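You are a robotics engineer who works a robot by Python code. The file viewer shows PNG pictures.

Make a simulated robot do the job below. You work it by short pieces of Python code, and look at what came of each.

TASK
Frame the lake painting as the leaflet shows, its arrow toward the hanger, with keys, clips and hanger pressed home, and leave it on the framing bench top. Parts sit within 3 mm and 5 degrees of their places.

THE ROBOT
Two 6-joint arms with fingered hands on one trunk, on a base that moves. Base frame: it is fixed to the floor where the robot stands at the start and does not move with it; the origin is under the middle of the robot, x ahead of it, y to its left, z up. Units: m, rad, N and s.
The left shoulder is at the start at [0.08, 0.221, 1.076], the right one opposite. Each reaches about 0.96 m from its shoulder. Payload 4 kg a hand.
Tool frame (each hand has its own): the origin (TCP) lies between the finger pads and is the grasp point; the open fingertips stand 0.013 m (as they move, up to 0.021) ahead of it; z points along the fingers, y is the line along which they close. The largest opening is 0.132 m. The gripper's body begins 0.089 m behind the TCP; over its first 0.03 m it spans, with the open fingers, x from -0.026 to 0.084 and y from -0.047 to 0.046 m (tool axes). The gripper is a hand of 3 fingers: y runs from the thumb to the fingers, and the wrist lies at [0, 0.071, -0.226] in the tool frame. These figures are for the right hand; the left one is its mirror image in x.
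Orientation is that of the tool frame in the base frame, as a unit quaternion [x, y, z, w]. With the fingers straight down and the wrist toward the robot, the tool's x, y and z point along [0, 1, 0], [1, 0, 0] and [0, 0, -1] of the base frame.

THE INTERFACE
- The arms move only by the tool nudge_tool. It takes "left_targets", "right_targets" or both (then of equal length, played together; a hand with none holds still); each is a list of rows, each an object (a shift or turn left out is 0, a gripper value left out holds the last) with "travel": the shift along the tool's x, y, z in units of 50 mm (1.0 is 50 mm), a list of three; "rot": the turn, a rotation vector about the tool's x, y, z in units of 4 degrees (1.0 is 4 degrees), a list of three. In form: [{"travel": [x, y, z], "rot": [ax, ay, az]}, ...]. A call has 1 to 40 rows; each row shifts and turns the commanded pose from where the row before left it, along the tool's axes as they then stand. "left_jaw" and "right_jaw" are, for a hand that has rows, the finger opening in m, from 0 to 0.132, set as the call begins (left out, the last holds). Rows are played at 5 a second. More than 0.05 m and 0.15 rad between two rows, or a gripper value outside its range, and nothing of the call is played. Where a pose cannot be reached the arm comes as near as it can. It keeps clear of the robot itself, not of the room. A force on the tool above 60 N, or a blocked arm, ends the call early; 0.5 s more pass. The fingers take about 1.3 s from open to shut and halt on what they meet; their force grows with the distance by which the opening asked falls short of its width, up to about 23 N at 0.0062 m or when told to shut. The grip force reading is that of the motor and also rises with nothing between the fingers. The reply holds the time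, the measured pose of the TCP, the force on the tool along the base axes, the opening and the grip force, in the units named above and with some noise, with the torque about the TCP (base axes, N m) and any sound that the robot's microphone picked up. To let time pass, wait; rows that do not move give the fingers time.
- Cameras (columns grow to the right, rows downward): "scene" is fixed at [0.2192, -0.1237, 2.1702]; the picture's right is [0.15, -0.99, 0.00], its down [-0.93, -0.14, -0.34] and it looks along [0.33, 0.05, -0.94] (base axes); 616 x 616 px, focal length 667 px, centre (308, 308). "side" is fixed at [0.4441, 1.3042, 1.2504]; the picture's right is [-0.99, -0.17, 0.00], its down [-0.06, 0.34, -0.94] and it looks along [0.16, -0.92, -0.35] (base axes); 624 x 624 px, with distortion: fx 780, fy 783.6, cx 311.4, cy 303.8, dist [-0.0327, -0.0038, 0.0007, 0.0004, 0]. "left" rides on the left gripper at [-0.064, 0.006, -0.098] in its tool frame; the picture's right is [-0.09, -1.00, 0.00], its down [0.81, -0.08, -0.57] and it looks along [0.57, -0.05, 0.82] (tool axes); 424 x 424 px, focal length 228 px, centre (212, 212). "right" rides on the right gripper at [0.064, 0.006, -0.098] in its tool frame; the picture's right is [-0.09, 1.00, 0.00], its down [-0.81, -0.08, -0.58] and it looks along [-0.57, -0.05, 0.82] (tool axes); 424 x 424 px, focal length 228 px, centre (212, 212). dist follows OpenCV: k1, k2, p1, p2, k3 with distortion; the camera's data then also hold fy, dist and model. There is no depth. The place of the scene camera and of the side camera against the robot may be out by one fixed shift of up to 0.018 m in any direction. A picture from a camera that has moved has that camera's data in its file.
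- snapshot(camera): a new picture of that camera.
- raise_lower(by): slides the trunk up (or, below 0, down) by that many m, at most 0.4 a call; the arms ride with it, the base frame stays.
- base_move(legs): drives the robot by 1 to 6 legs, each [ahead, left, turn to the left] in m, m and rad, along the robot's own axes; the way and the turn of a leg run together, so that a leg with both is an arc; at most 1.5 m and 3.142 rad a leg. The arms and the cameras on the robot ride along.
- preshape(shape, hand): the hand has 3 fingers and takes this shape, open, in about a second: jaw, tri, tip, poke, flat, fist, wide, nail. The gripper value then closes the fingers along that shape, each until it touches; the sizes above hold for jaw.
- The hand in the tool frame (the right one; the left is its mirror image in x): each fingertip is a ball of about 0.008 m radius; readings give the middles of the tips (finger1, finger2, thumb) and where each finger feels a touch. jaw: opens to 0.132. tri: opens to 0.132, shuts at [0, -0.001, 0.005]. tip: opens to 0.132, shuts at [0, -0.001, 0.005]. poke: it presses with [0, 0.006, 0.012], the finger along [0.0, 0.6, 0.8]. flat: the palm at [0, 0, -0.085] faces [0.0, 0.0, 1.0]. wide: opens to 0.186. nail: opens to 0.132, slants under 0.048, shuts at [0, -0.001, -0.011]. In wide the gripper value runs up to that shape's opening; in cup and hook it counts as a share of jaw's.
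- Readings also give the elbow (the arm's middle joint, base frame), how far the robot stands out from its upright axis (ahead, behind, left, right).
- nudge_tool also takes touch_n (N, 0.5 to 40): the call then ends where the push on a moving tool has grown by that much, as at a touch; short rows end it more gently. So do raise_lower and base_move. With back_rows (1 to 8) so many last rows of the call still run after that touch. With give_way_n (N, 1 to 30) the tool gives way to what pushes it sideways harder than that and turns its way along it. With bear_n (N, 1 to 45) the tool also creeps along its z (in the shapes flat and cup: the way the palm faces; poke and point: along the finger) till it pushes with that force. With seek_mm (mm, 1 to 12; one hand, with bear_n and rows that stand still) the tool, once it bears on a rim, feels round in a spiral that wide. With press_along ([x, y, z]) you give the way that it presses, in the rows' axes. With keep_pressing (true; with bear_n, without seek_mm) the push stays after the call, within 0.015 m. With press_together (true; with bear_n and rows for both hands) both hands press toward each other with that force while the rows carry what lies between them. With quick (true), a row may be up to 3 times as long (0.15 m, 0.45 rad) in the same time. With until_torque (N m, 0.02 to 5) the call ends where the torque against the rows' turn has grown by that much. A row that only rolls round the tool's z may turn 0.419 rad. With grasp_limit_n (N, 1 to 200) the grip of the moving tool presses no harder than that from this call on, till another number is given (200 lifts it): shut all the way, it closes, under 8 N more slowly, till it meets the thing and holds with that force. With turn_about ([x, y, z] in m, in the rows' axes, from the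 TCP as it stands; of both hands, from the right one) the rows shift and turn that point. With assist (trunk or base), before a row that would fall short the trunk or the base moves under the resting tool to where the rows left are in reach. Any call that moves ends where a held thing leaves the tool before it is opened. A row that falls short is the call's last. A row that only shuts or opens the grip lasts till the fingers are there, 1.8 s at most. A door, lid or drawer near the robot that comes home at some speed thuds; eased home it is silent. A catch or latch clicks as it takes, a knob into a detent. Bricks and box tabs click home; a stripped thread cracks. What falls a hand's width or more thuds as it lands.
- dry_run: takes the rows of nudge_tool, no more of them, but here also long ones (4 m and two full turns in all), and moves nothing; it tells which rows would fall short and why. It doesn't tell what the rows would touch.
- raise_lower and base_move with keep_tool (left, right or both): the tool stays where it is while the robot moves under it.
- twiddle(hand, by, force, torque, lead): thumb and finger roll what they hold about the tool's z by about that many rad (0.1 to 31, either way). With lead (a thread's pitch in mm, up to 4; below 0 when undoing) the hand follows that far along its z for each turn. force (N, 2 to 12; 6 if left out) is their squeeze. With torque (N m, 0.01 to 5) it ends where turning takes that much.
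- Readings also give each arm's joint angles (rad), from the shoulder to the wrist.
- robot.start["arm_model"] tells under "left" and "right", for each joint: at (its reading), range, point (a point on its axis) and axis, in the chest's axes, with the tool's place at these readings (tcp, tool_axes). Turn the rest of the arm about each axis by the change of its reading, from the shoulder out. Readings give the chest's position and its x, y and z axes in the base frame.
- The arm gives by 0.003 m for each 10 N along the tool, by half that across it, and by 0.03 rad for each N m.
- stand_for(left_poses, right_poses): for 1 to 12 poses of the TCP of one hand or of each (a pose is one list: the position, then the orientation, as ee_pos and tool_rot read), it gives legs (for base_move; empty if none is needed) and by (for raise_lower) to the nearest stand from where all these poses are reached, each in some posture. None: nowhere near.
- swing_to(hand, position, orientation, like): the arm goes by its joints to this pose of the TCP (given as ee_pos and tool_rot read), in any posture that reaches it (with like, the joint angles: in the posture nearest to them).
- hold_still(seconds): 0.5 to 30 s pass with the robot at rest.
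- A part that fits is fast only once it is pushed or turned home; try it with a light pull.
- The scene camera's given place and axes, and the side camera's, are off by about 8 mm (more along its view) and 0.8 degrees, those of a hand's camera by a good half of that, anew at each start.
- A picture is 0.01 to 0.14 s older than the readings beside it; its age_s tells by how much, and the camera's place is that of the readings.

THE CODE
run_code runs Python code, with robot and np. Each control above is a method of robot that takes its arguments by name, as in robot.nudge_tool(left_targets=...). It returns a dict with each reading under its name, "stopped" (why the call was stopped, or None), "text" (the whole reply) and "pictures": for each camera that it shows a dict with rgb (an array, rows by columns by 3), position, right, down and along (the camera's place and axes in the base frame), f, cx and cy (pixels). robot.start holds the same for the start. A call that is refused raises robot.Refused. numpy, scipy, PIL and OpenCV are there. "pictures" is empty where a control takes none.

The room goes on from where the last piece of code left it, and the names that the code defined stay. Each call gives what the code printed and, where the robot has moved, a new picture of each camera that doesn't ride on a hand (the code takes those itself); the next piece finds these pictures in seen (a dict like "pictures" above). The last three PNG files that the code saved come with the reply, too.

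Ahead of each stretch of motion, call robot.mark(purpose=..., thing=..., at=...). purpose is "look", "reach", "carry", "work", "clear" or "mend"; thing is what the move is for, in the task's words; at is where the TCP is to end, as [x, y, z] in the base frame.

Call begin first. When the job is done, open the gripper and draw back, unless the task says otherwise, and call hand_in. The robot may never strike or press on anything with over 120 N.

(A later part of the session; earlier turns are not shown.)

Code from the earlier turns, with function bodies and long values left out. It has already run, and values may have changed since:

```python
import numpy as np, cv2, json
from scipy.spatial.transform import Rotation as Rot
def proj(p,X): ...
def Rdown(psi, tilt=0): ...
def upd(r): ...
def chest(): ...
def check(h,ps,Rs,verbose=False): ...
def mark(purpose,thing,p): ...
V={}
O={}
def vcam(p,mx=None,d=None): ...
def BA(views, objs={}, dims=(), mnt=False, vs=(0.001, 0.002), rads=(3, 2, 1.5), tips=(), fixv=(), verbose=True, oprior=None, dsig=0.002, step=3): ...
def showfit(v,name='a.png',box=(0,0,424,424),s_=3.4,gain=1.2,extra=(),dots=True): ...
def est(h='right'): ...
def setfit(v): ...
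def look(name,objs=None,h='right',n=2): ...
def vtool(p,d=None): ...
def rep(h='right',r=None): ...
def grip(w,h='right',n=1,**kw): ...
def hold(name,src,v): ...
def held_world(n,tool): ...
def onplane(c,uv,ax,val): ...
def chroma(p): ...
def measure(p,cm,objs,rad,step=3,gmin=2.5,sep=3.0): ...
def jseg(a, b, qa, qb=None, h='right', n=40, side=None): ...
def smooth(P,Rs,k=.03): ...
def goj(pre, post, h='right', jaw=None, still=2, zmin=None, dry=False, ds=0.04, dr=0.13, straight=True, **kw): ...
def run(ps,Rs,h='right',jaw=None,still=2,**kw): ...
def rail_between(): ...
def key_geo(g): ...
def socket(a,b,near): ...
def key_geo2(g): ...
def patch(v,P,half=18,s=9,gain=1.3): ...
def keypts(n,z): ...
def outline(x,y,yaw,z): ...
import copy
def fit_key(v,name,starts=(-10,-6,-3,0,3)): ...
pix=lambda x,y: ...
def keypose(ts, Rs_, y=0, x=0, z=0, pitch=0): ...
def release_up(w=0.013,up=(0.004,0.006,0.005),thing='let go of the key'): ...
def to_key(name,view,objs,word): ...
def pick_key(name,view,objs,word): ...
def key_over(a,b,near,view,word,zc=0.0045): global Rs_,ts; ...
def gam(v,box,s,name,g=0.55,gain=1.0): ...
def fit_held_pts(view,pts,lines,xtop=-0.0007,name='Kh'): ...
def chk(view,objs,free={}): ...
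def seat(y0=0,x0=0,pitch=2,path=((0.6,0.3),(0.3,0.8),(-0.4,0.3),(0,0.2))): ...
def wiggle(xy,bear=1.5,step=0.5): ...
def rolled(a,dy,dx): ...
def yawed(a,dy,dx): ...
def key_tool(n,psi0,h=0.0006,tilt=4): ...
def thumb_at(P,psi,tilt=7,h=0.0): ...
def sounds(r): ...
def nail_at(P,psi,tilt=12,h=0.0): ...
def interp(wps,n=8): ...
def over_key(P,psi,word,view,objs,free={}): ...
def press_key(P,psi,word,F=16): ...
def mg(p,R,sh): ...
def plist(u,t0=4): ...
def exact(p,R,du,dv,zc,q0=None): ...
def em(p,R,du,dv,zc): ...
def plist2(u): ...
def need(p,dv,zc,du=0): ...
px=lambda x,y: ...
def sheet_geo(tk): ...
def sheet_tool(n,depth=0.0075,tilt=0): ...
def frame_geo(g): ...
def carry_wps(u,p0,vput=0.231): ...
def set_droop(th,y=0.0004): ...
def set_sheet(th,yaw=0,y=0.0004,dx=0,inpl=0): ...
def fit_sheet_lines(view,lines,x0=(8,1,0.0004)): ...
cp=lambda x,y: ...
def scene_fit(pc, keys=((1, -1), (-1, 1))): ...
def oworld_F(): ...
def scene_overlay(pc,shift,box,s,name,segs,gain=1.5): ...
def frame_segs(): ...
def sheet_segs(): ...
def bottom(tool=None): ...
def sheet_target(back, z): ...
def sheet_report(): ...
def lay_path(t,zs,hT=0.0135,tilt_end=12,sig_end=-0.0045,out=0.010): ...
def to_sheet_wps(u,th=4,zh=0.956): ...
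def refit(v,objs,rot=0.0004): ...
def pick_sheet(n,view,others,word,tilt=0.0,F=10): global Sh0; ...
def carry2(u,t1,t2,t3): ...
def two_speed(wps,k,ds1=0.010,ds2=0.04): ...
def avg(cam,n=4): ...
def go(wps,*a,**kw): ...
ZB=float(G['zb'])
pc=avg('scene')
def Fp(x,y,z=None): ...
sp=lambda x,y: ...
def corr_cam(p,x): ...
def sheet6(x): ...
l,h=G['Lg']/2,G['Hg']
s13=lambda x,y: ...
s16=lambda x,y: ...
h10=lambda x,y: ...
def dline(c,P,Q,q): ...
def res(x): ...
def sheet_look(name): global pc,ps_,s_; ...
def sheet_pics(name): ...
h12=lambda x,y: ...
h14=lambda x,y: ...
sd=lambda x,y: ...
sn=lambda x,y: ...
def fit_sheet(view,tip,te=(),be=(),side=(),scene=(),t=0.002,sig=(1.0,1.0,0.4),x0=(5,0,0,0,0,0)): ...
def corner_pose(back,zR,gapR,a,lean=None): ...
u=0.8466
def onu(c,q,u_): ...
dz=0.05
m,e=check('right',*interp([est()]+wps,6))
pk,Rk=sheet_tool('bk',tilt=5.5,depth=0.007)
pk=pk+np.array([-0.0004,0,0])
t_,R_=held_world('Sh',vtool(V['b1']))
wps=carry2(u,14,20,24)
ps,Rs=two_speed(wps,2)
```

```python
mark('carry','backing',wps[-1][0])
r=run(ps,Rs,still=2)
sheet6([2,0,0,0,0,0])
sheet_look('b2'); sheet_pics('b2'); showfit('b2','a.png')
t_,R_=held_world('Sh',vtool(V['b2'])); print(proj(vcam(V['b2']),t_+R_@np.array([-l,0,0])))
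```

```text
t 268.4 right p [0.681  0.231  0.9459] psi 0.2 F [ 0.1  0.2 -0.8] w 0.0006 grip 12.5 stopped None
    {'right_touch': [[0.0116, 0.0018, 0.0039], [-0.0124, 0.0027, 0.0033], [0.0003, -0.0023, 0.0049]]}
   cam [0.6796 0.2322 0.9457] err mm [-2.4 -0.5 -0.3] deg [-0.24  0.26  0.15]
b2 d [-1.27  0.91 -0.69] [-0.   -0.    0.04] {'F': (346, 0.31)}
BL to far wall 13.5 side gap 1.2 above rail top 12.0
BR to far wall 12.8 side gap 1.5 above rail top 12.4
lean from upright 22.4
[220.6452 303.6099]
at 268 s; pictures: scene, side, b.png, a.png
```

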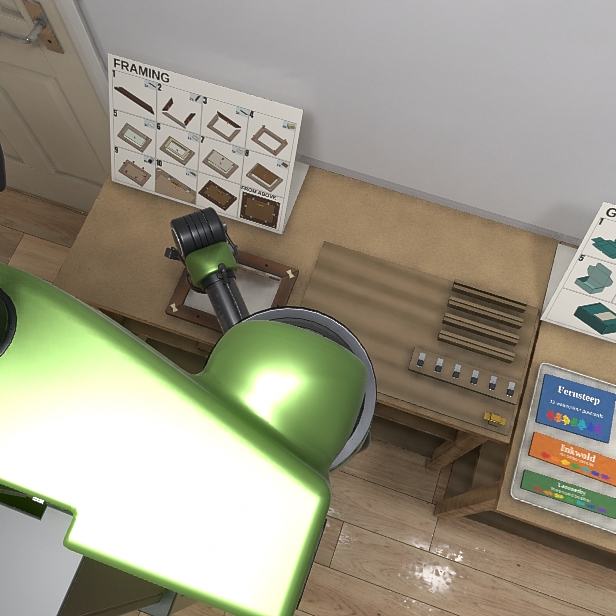

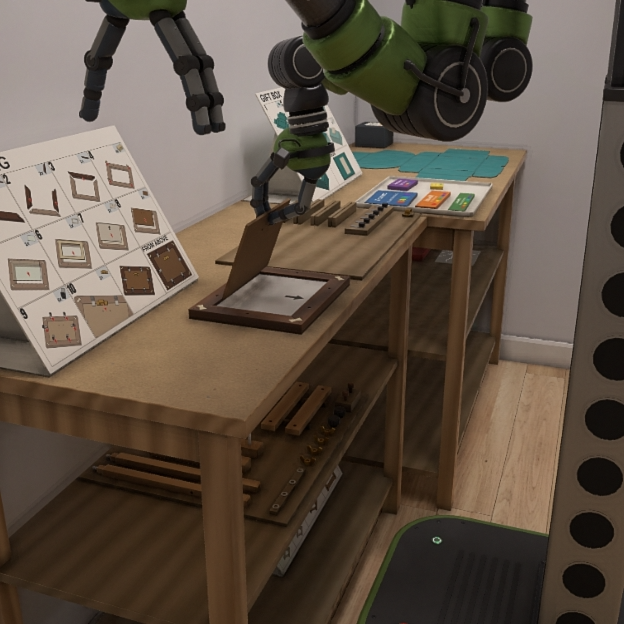

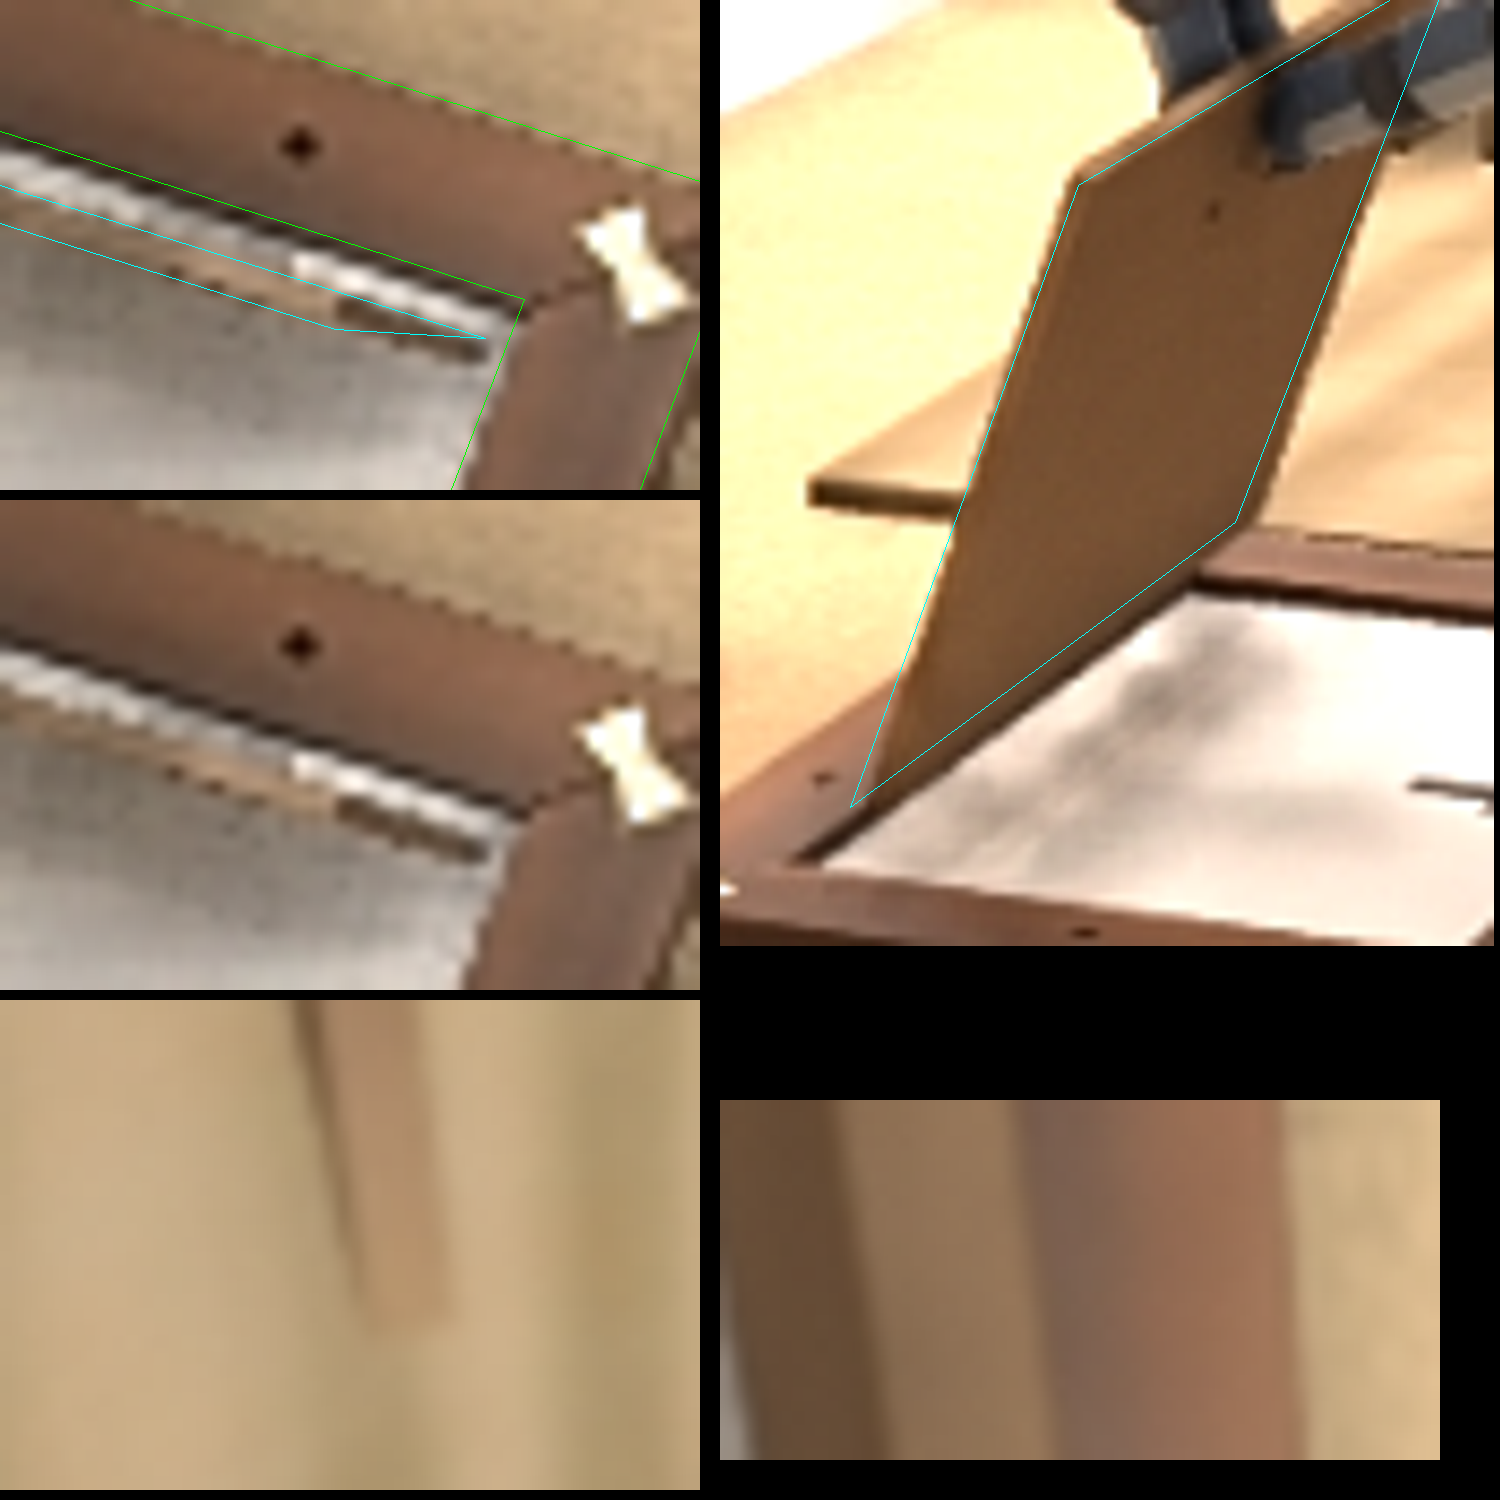

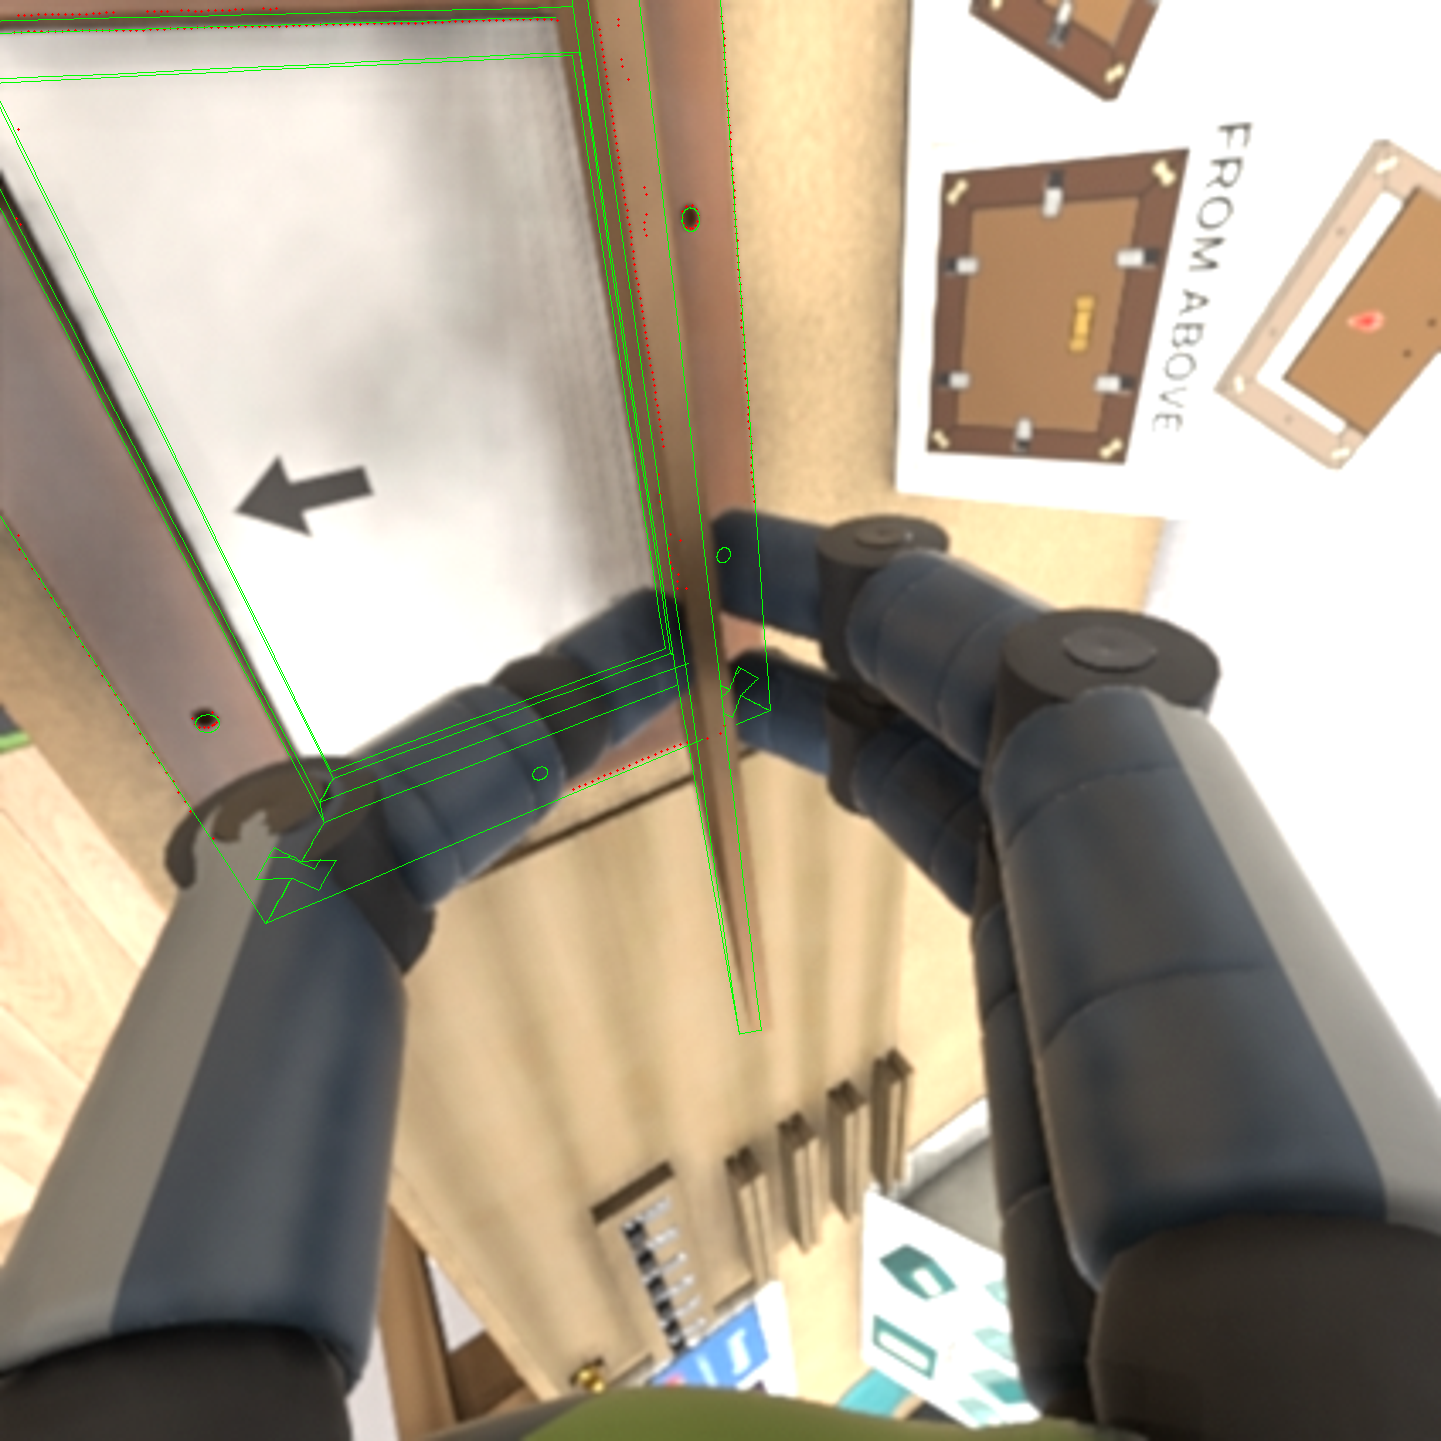

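```python
sh=scene_fit(pc,keys=((1,-1),(-1,1))); s_=np.array(sh[0])*0.75+np.array(sh[1])*0.25
xs=fit_sheet('b2',h14(410,1333),te=[h12(1012,1102),h12(1058,1458)],be=[h12(720,1260),h12(755,1458)],side=[((l,0,0),sd(1075,180)),((l,0,h),sd(872,797)),((-l,-0.002,h),sd(1255,525))],scene=[((-l,0,0),sn(335,309)),((-l,0,h),sn(487,351))],t=0.0047,sig=(1,1.5,0.6),x0=(4,0,0,0,0,0))
V['b2']['objs']=['F','Sh']; V['b2']['d']=np.zeros(6)
BA(['b2'],{},vs=(0.001,0.0004),step=2,rads=(3,2,1.5)); setfit('b2')
sheet_report(); sheet_pics('b2'); showfit('b2','a.png')
```

```text
key 1 -1 [289.76 273.32] shift [-3.63 -3.55]
key -1 1 [173.53 307.24] shift [-4.   -4.78]
droop,yaw,inpl,dx,y,dz [ 3.77 -0.75  0.25  0.47  0.95 -0.84]
[-0.4 -0.5 -0.1  0.  -0.3 -0.3 -1.   0.1  0.3 -2.8  0.6 -0.5 -0.6 -1.3  0.9 -0.4  0.5 -0.6  0.4]
b2 d [-1.19  0.9  -0.6 ] [-0.    0.    0.04] {'F': (255, 0.29), 'Sh': (248, 0.28)}
BL to far wall 17.8 side gap 0.5 above rail top 11.7
BR to far wall 14.6 side gap 2.3 above rail top 12.5
lean from upright 20.6
at 268 s; pictures: b.png, a.png
```

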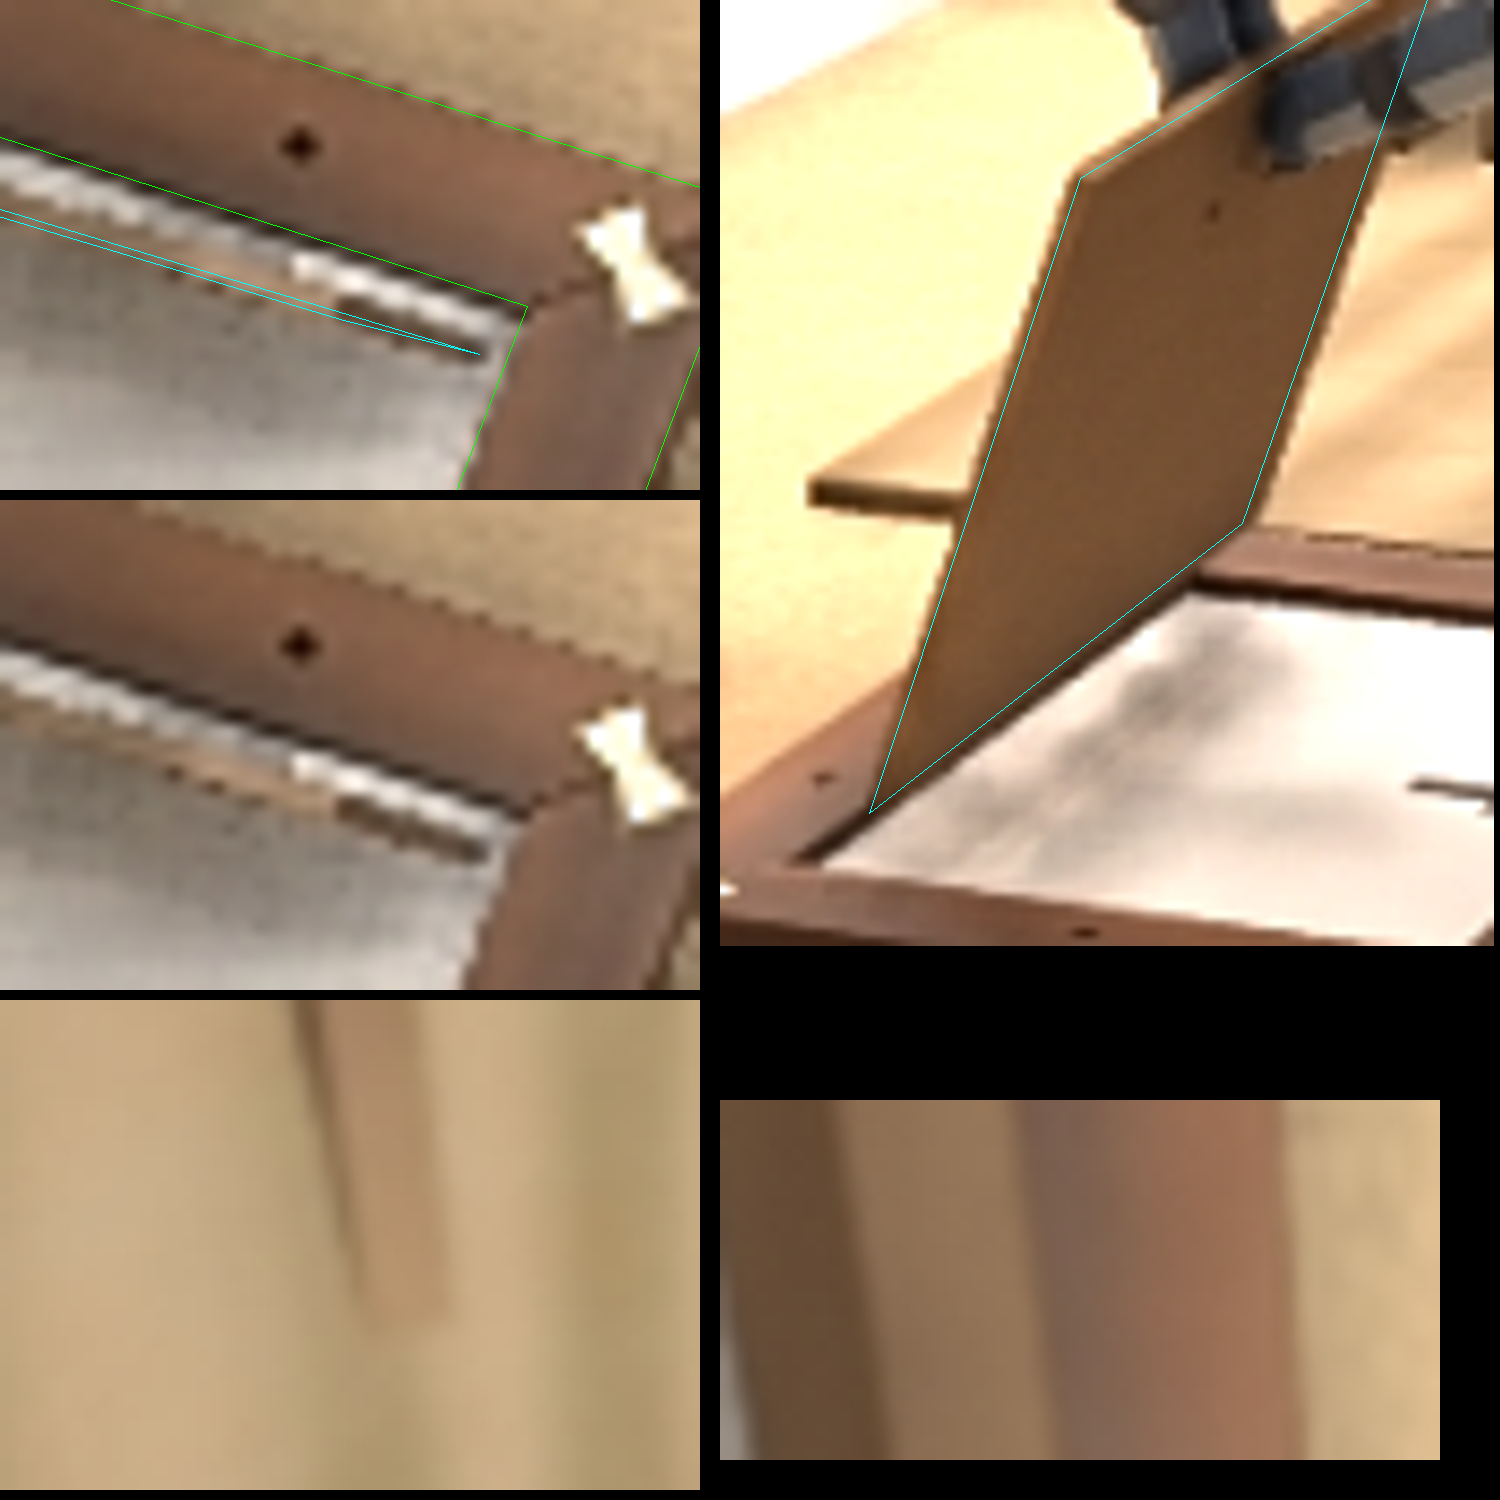

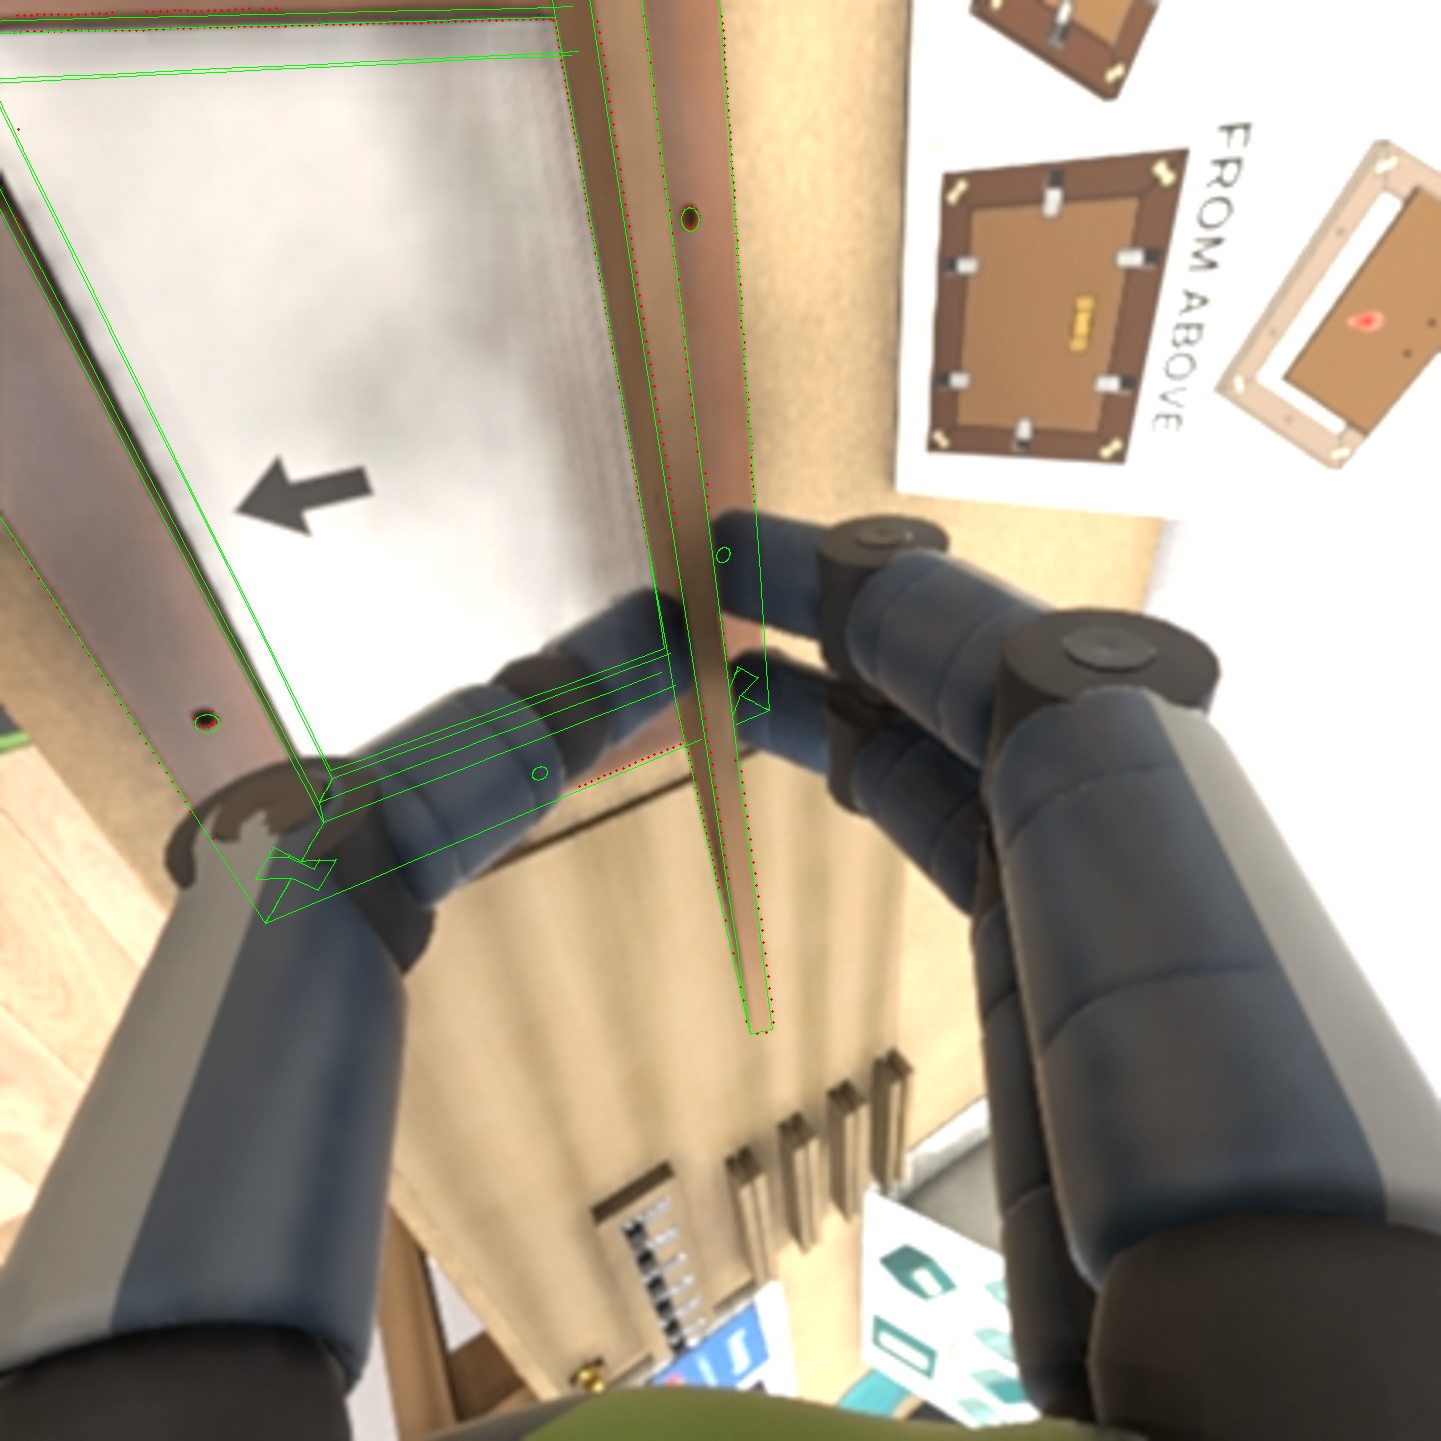

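```python
zs=ZB+0.0108
w=[corner_pose(0.008,0.8200,0.0040,2.0),corner_pose(0.0065,0.8132,0.0038,2.0),corner_pose(0.006,0.8128,0.0008,2.0),corner_pose(0.005,0.8124,0.0009,0.0),corner_pose(0.0042,zs+0.0014,0.0013,0.0)]
print(est()[0],[np.round(x[0],4) for x in w])
mark('carry','backing',w[-1][0])
r=go(w,ds=0.003,dr=0.014,blend=0.0005,ease=False,touch_n=3,still=1)
sheet_look('b3'); sheet_pics('b3'); showfit('b3','a.png')
t_,R_=held_world('Sh',vtool(V['b3'])); print(proj(vcam(V['b3']),t_+R_@np.array([-l,0,0])))
```

```text
[0.68   0.2332 0.9453] [array([0.6871, 0.2307, 0.9405]), array([0.6886, 0.2305, 0.9337]), array([0.6891, 0.2275, 0.9333]), array([0.6912, 0.2321, 0.93  ]), array([0.692 , 0.2325, 0.9294])]
check right rows 9 min margins [1.11 1.19 0.89 2.71 0.16 2.22] ik err 0.0000 max dq 0.02 end q [-0.74  0.07  1.6   0.13 -1.8   0.77]
t 270.7 right p [0.6932 0.232  0.9306] psi -1.0 F [ 0.3  1.2 -0.6] w 0.0011 grip 13.4 stopped None
    {'right_touch': [[0.0121, 0.0017, 0.0042], [-0.0116, 0.0035, 0.004], [-0.0003, -0.002, 0.0053]]}
   cam [0.6917 0.2312 0.9309] err mm [-0.3 -1.3  1.5] deg [-0.13  0.22  0.04]
b3 d [ 0.35  0.83 -0.43] [-0.01  0.01  0.01] {'F': (328, 0.28)}
BL to far wall 4.0 side gap 1.2 above rail top -3.8
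BR to far wall 3.9 side gap 1.6 above rail top -3.6
lean from upright 20.5
[223.956  303.4971]
at 271 s; pictures: scene, side, b.png, a.png
```

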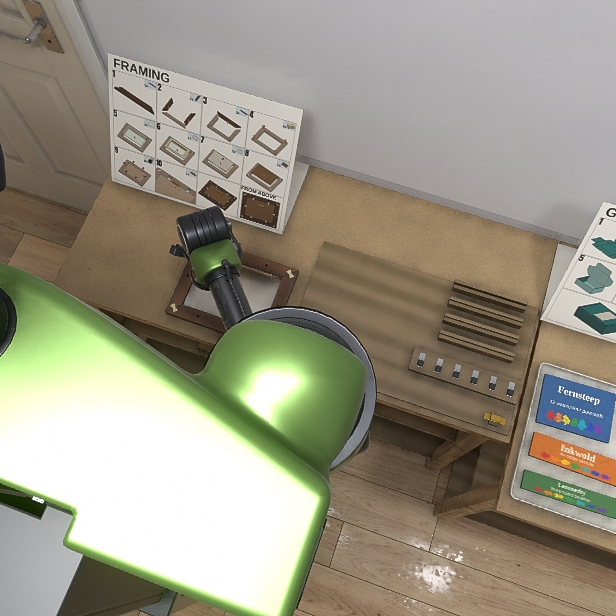

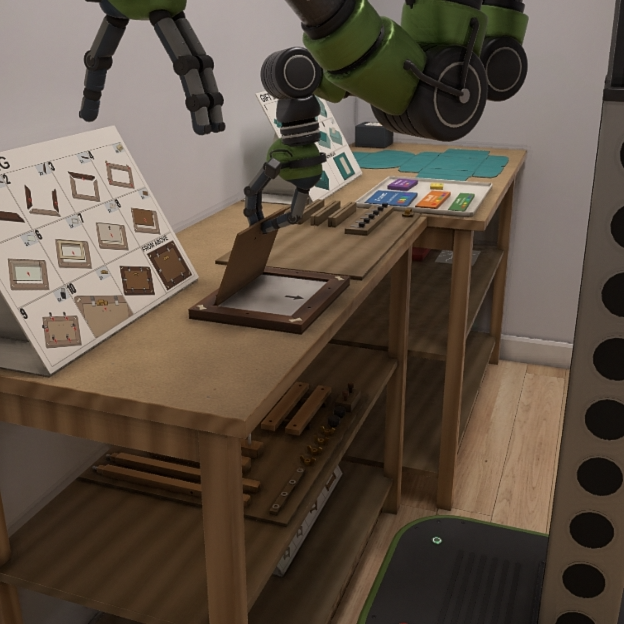

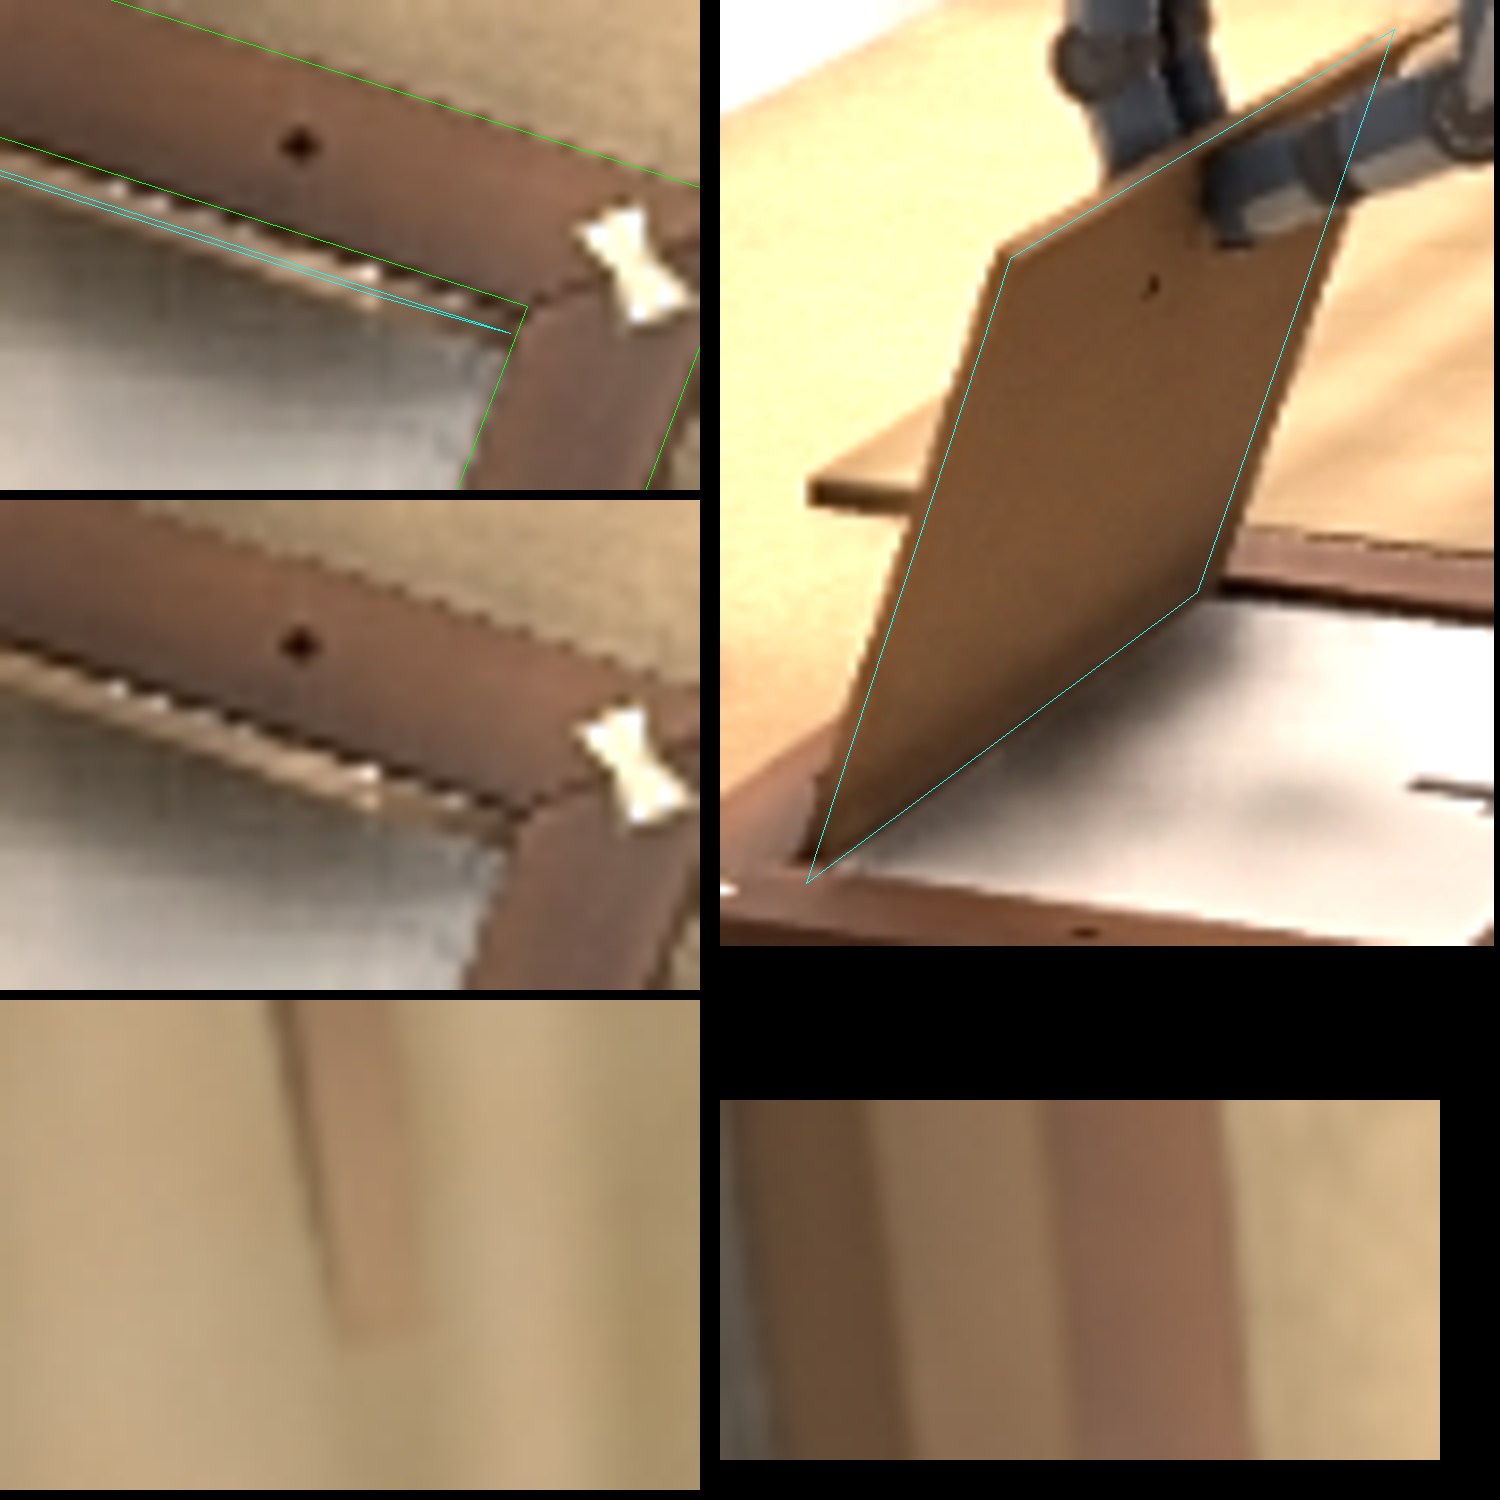

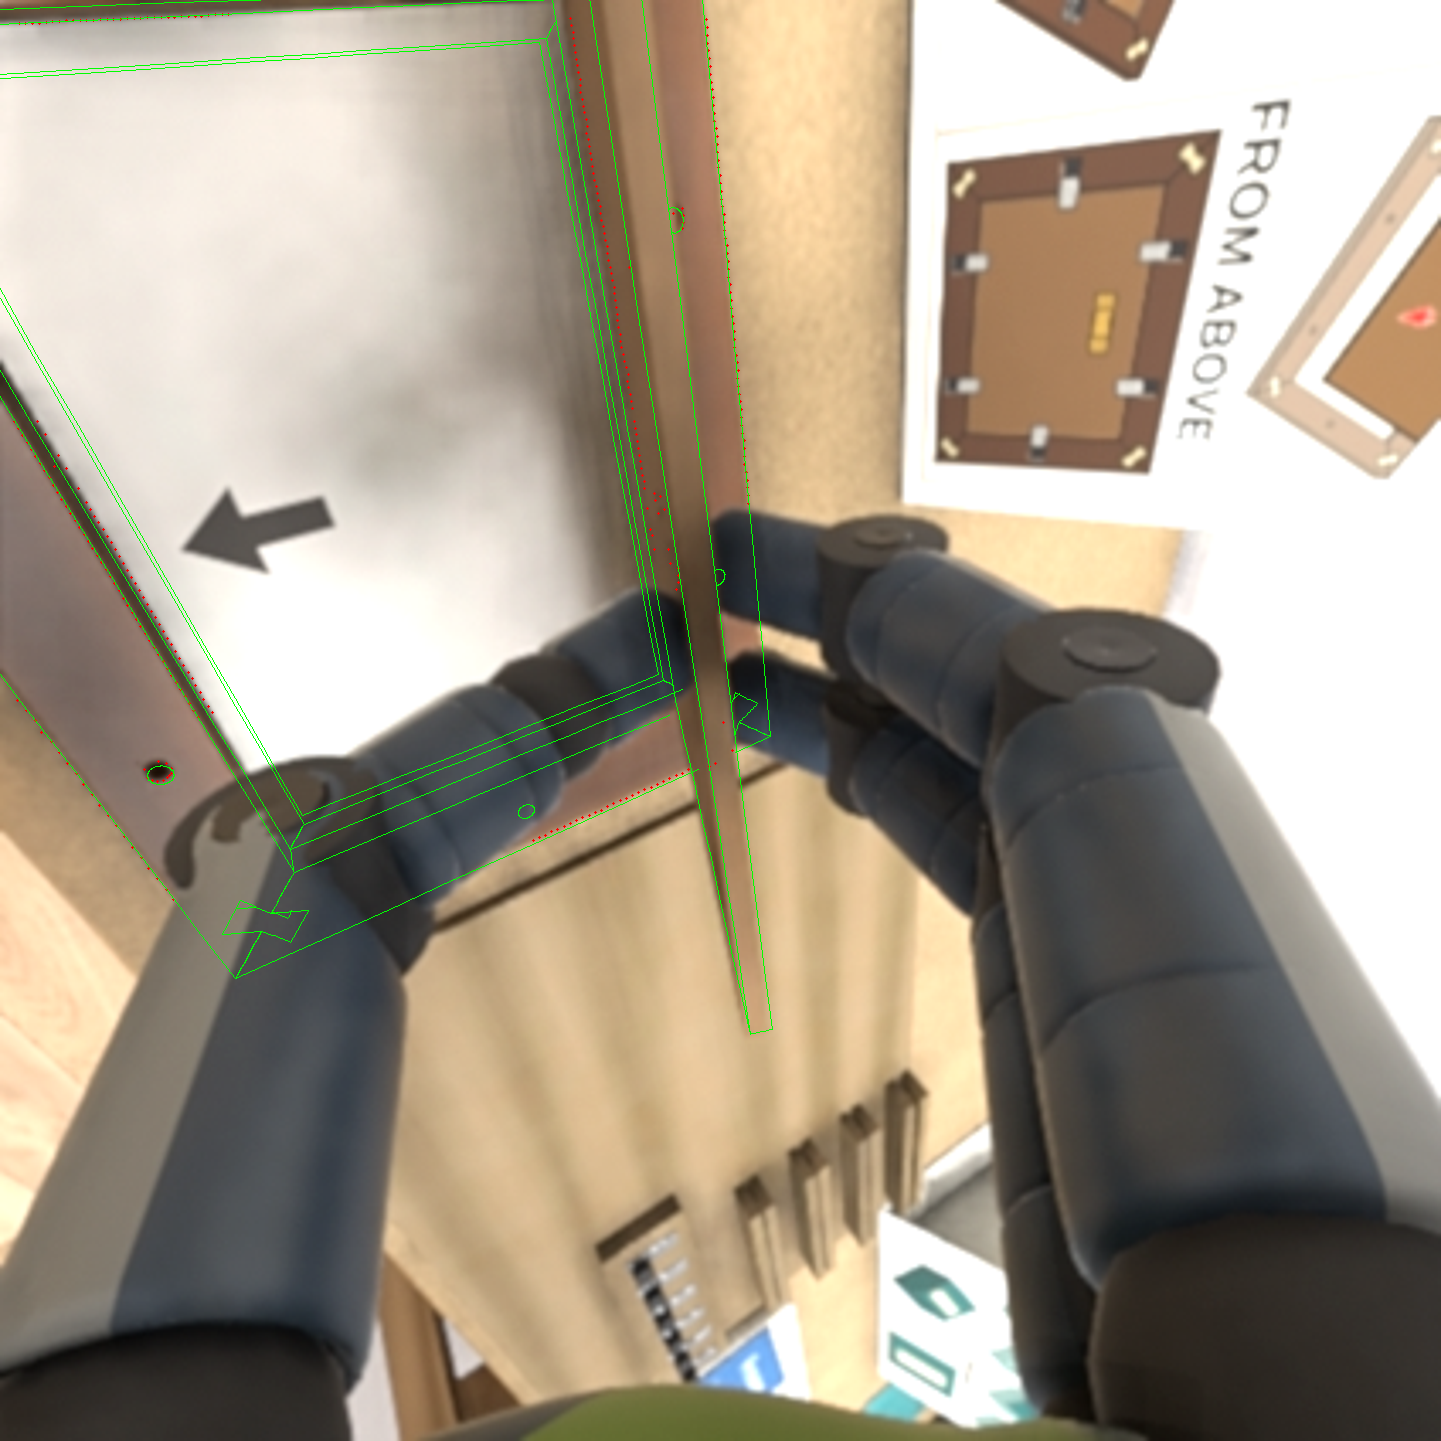

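```python
xs=fit_sheet('b3',h14(385,1348),te=[h12(1037,1102),h12(1078,1458)],be=[h12(735,1130),h12(780,1458)],side=[((l,0,0),sd(1005,252))],t=0.0047,sig=(1,1.5,0.6),x0=xs)
sheet_report()
ps_=avg('side',6)
scene_overlay(ps_,np.zeros(2),np.array([205,280,250,315]),30,'a.png',[],gain=2.6)
gam('b3',(130,0,220,60),14,'b.png',0.7,1.0)
```

```text
droop,yaw,inpl,dx,y,dz [ 3.34 -0.    0.14 -0.02  0.72 -0.86]
[ 0.   0.  -0.1  0.   0.5 -0.5 -0.4 -0.6 -0.  -0.6  0.2]
BL to far wall 2.2 side gap 1.7 above rail top -3.2
BR to far wall 4.4 side gap 1.0 above rail top -3.8
lean from upright 20.9
at 271 s; pictures: a.png, b.png
```

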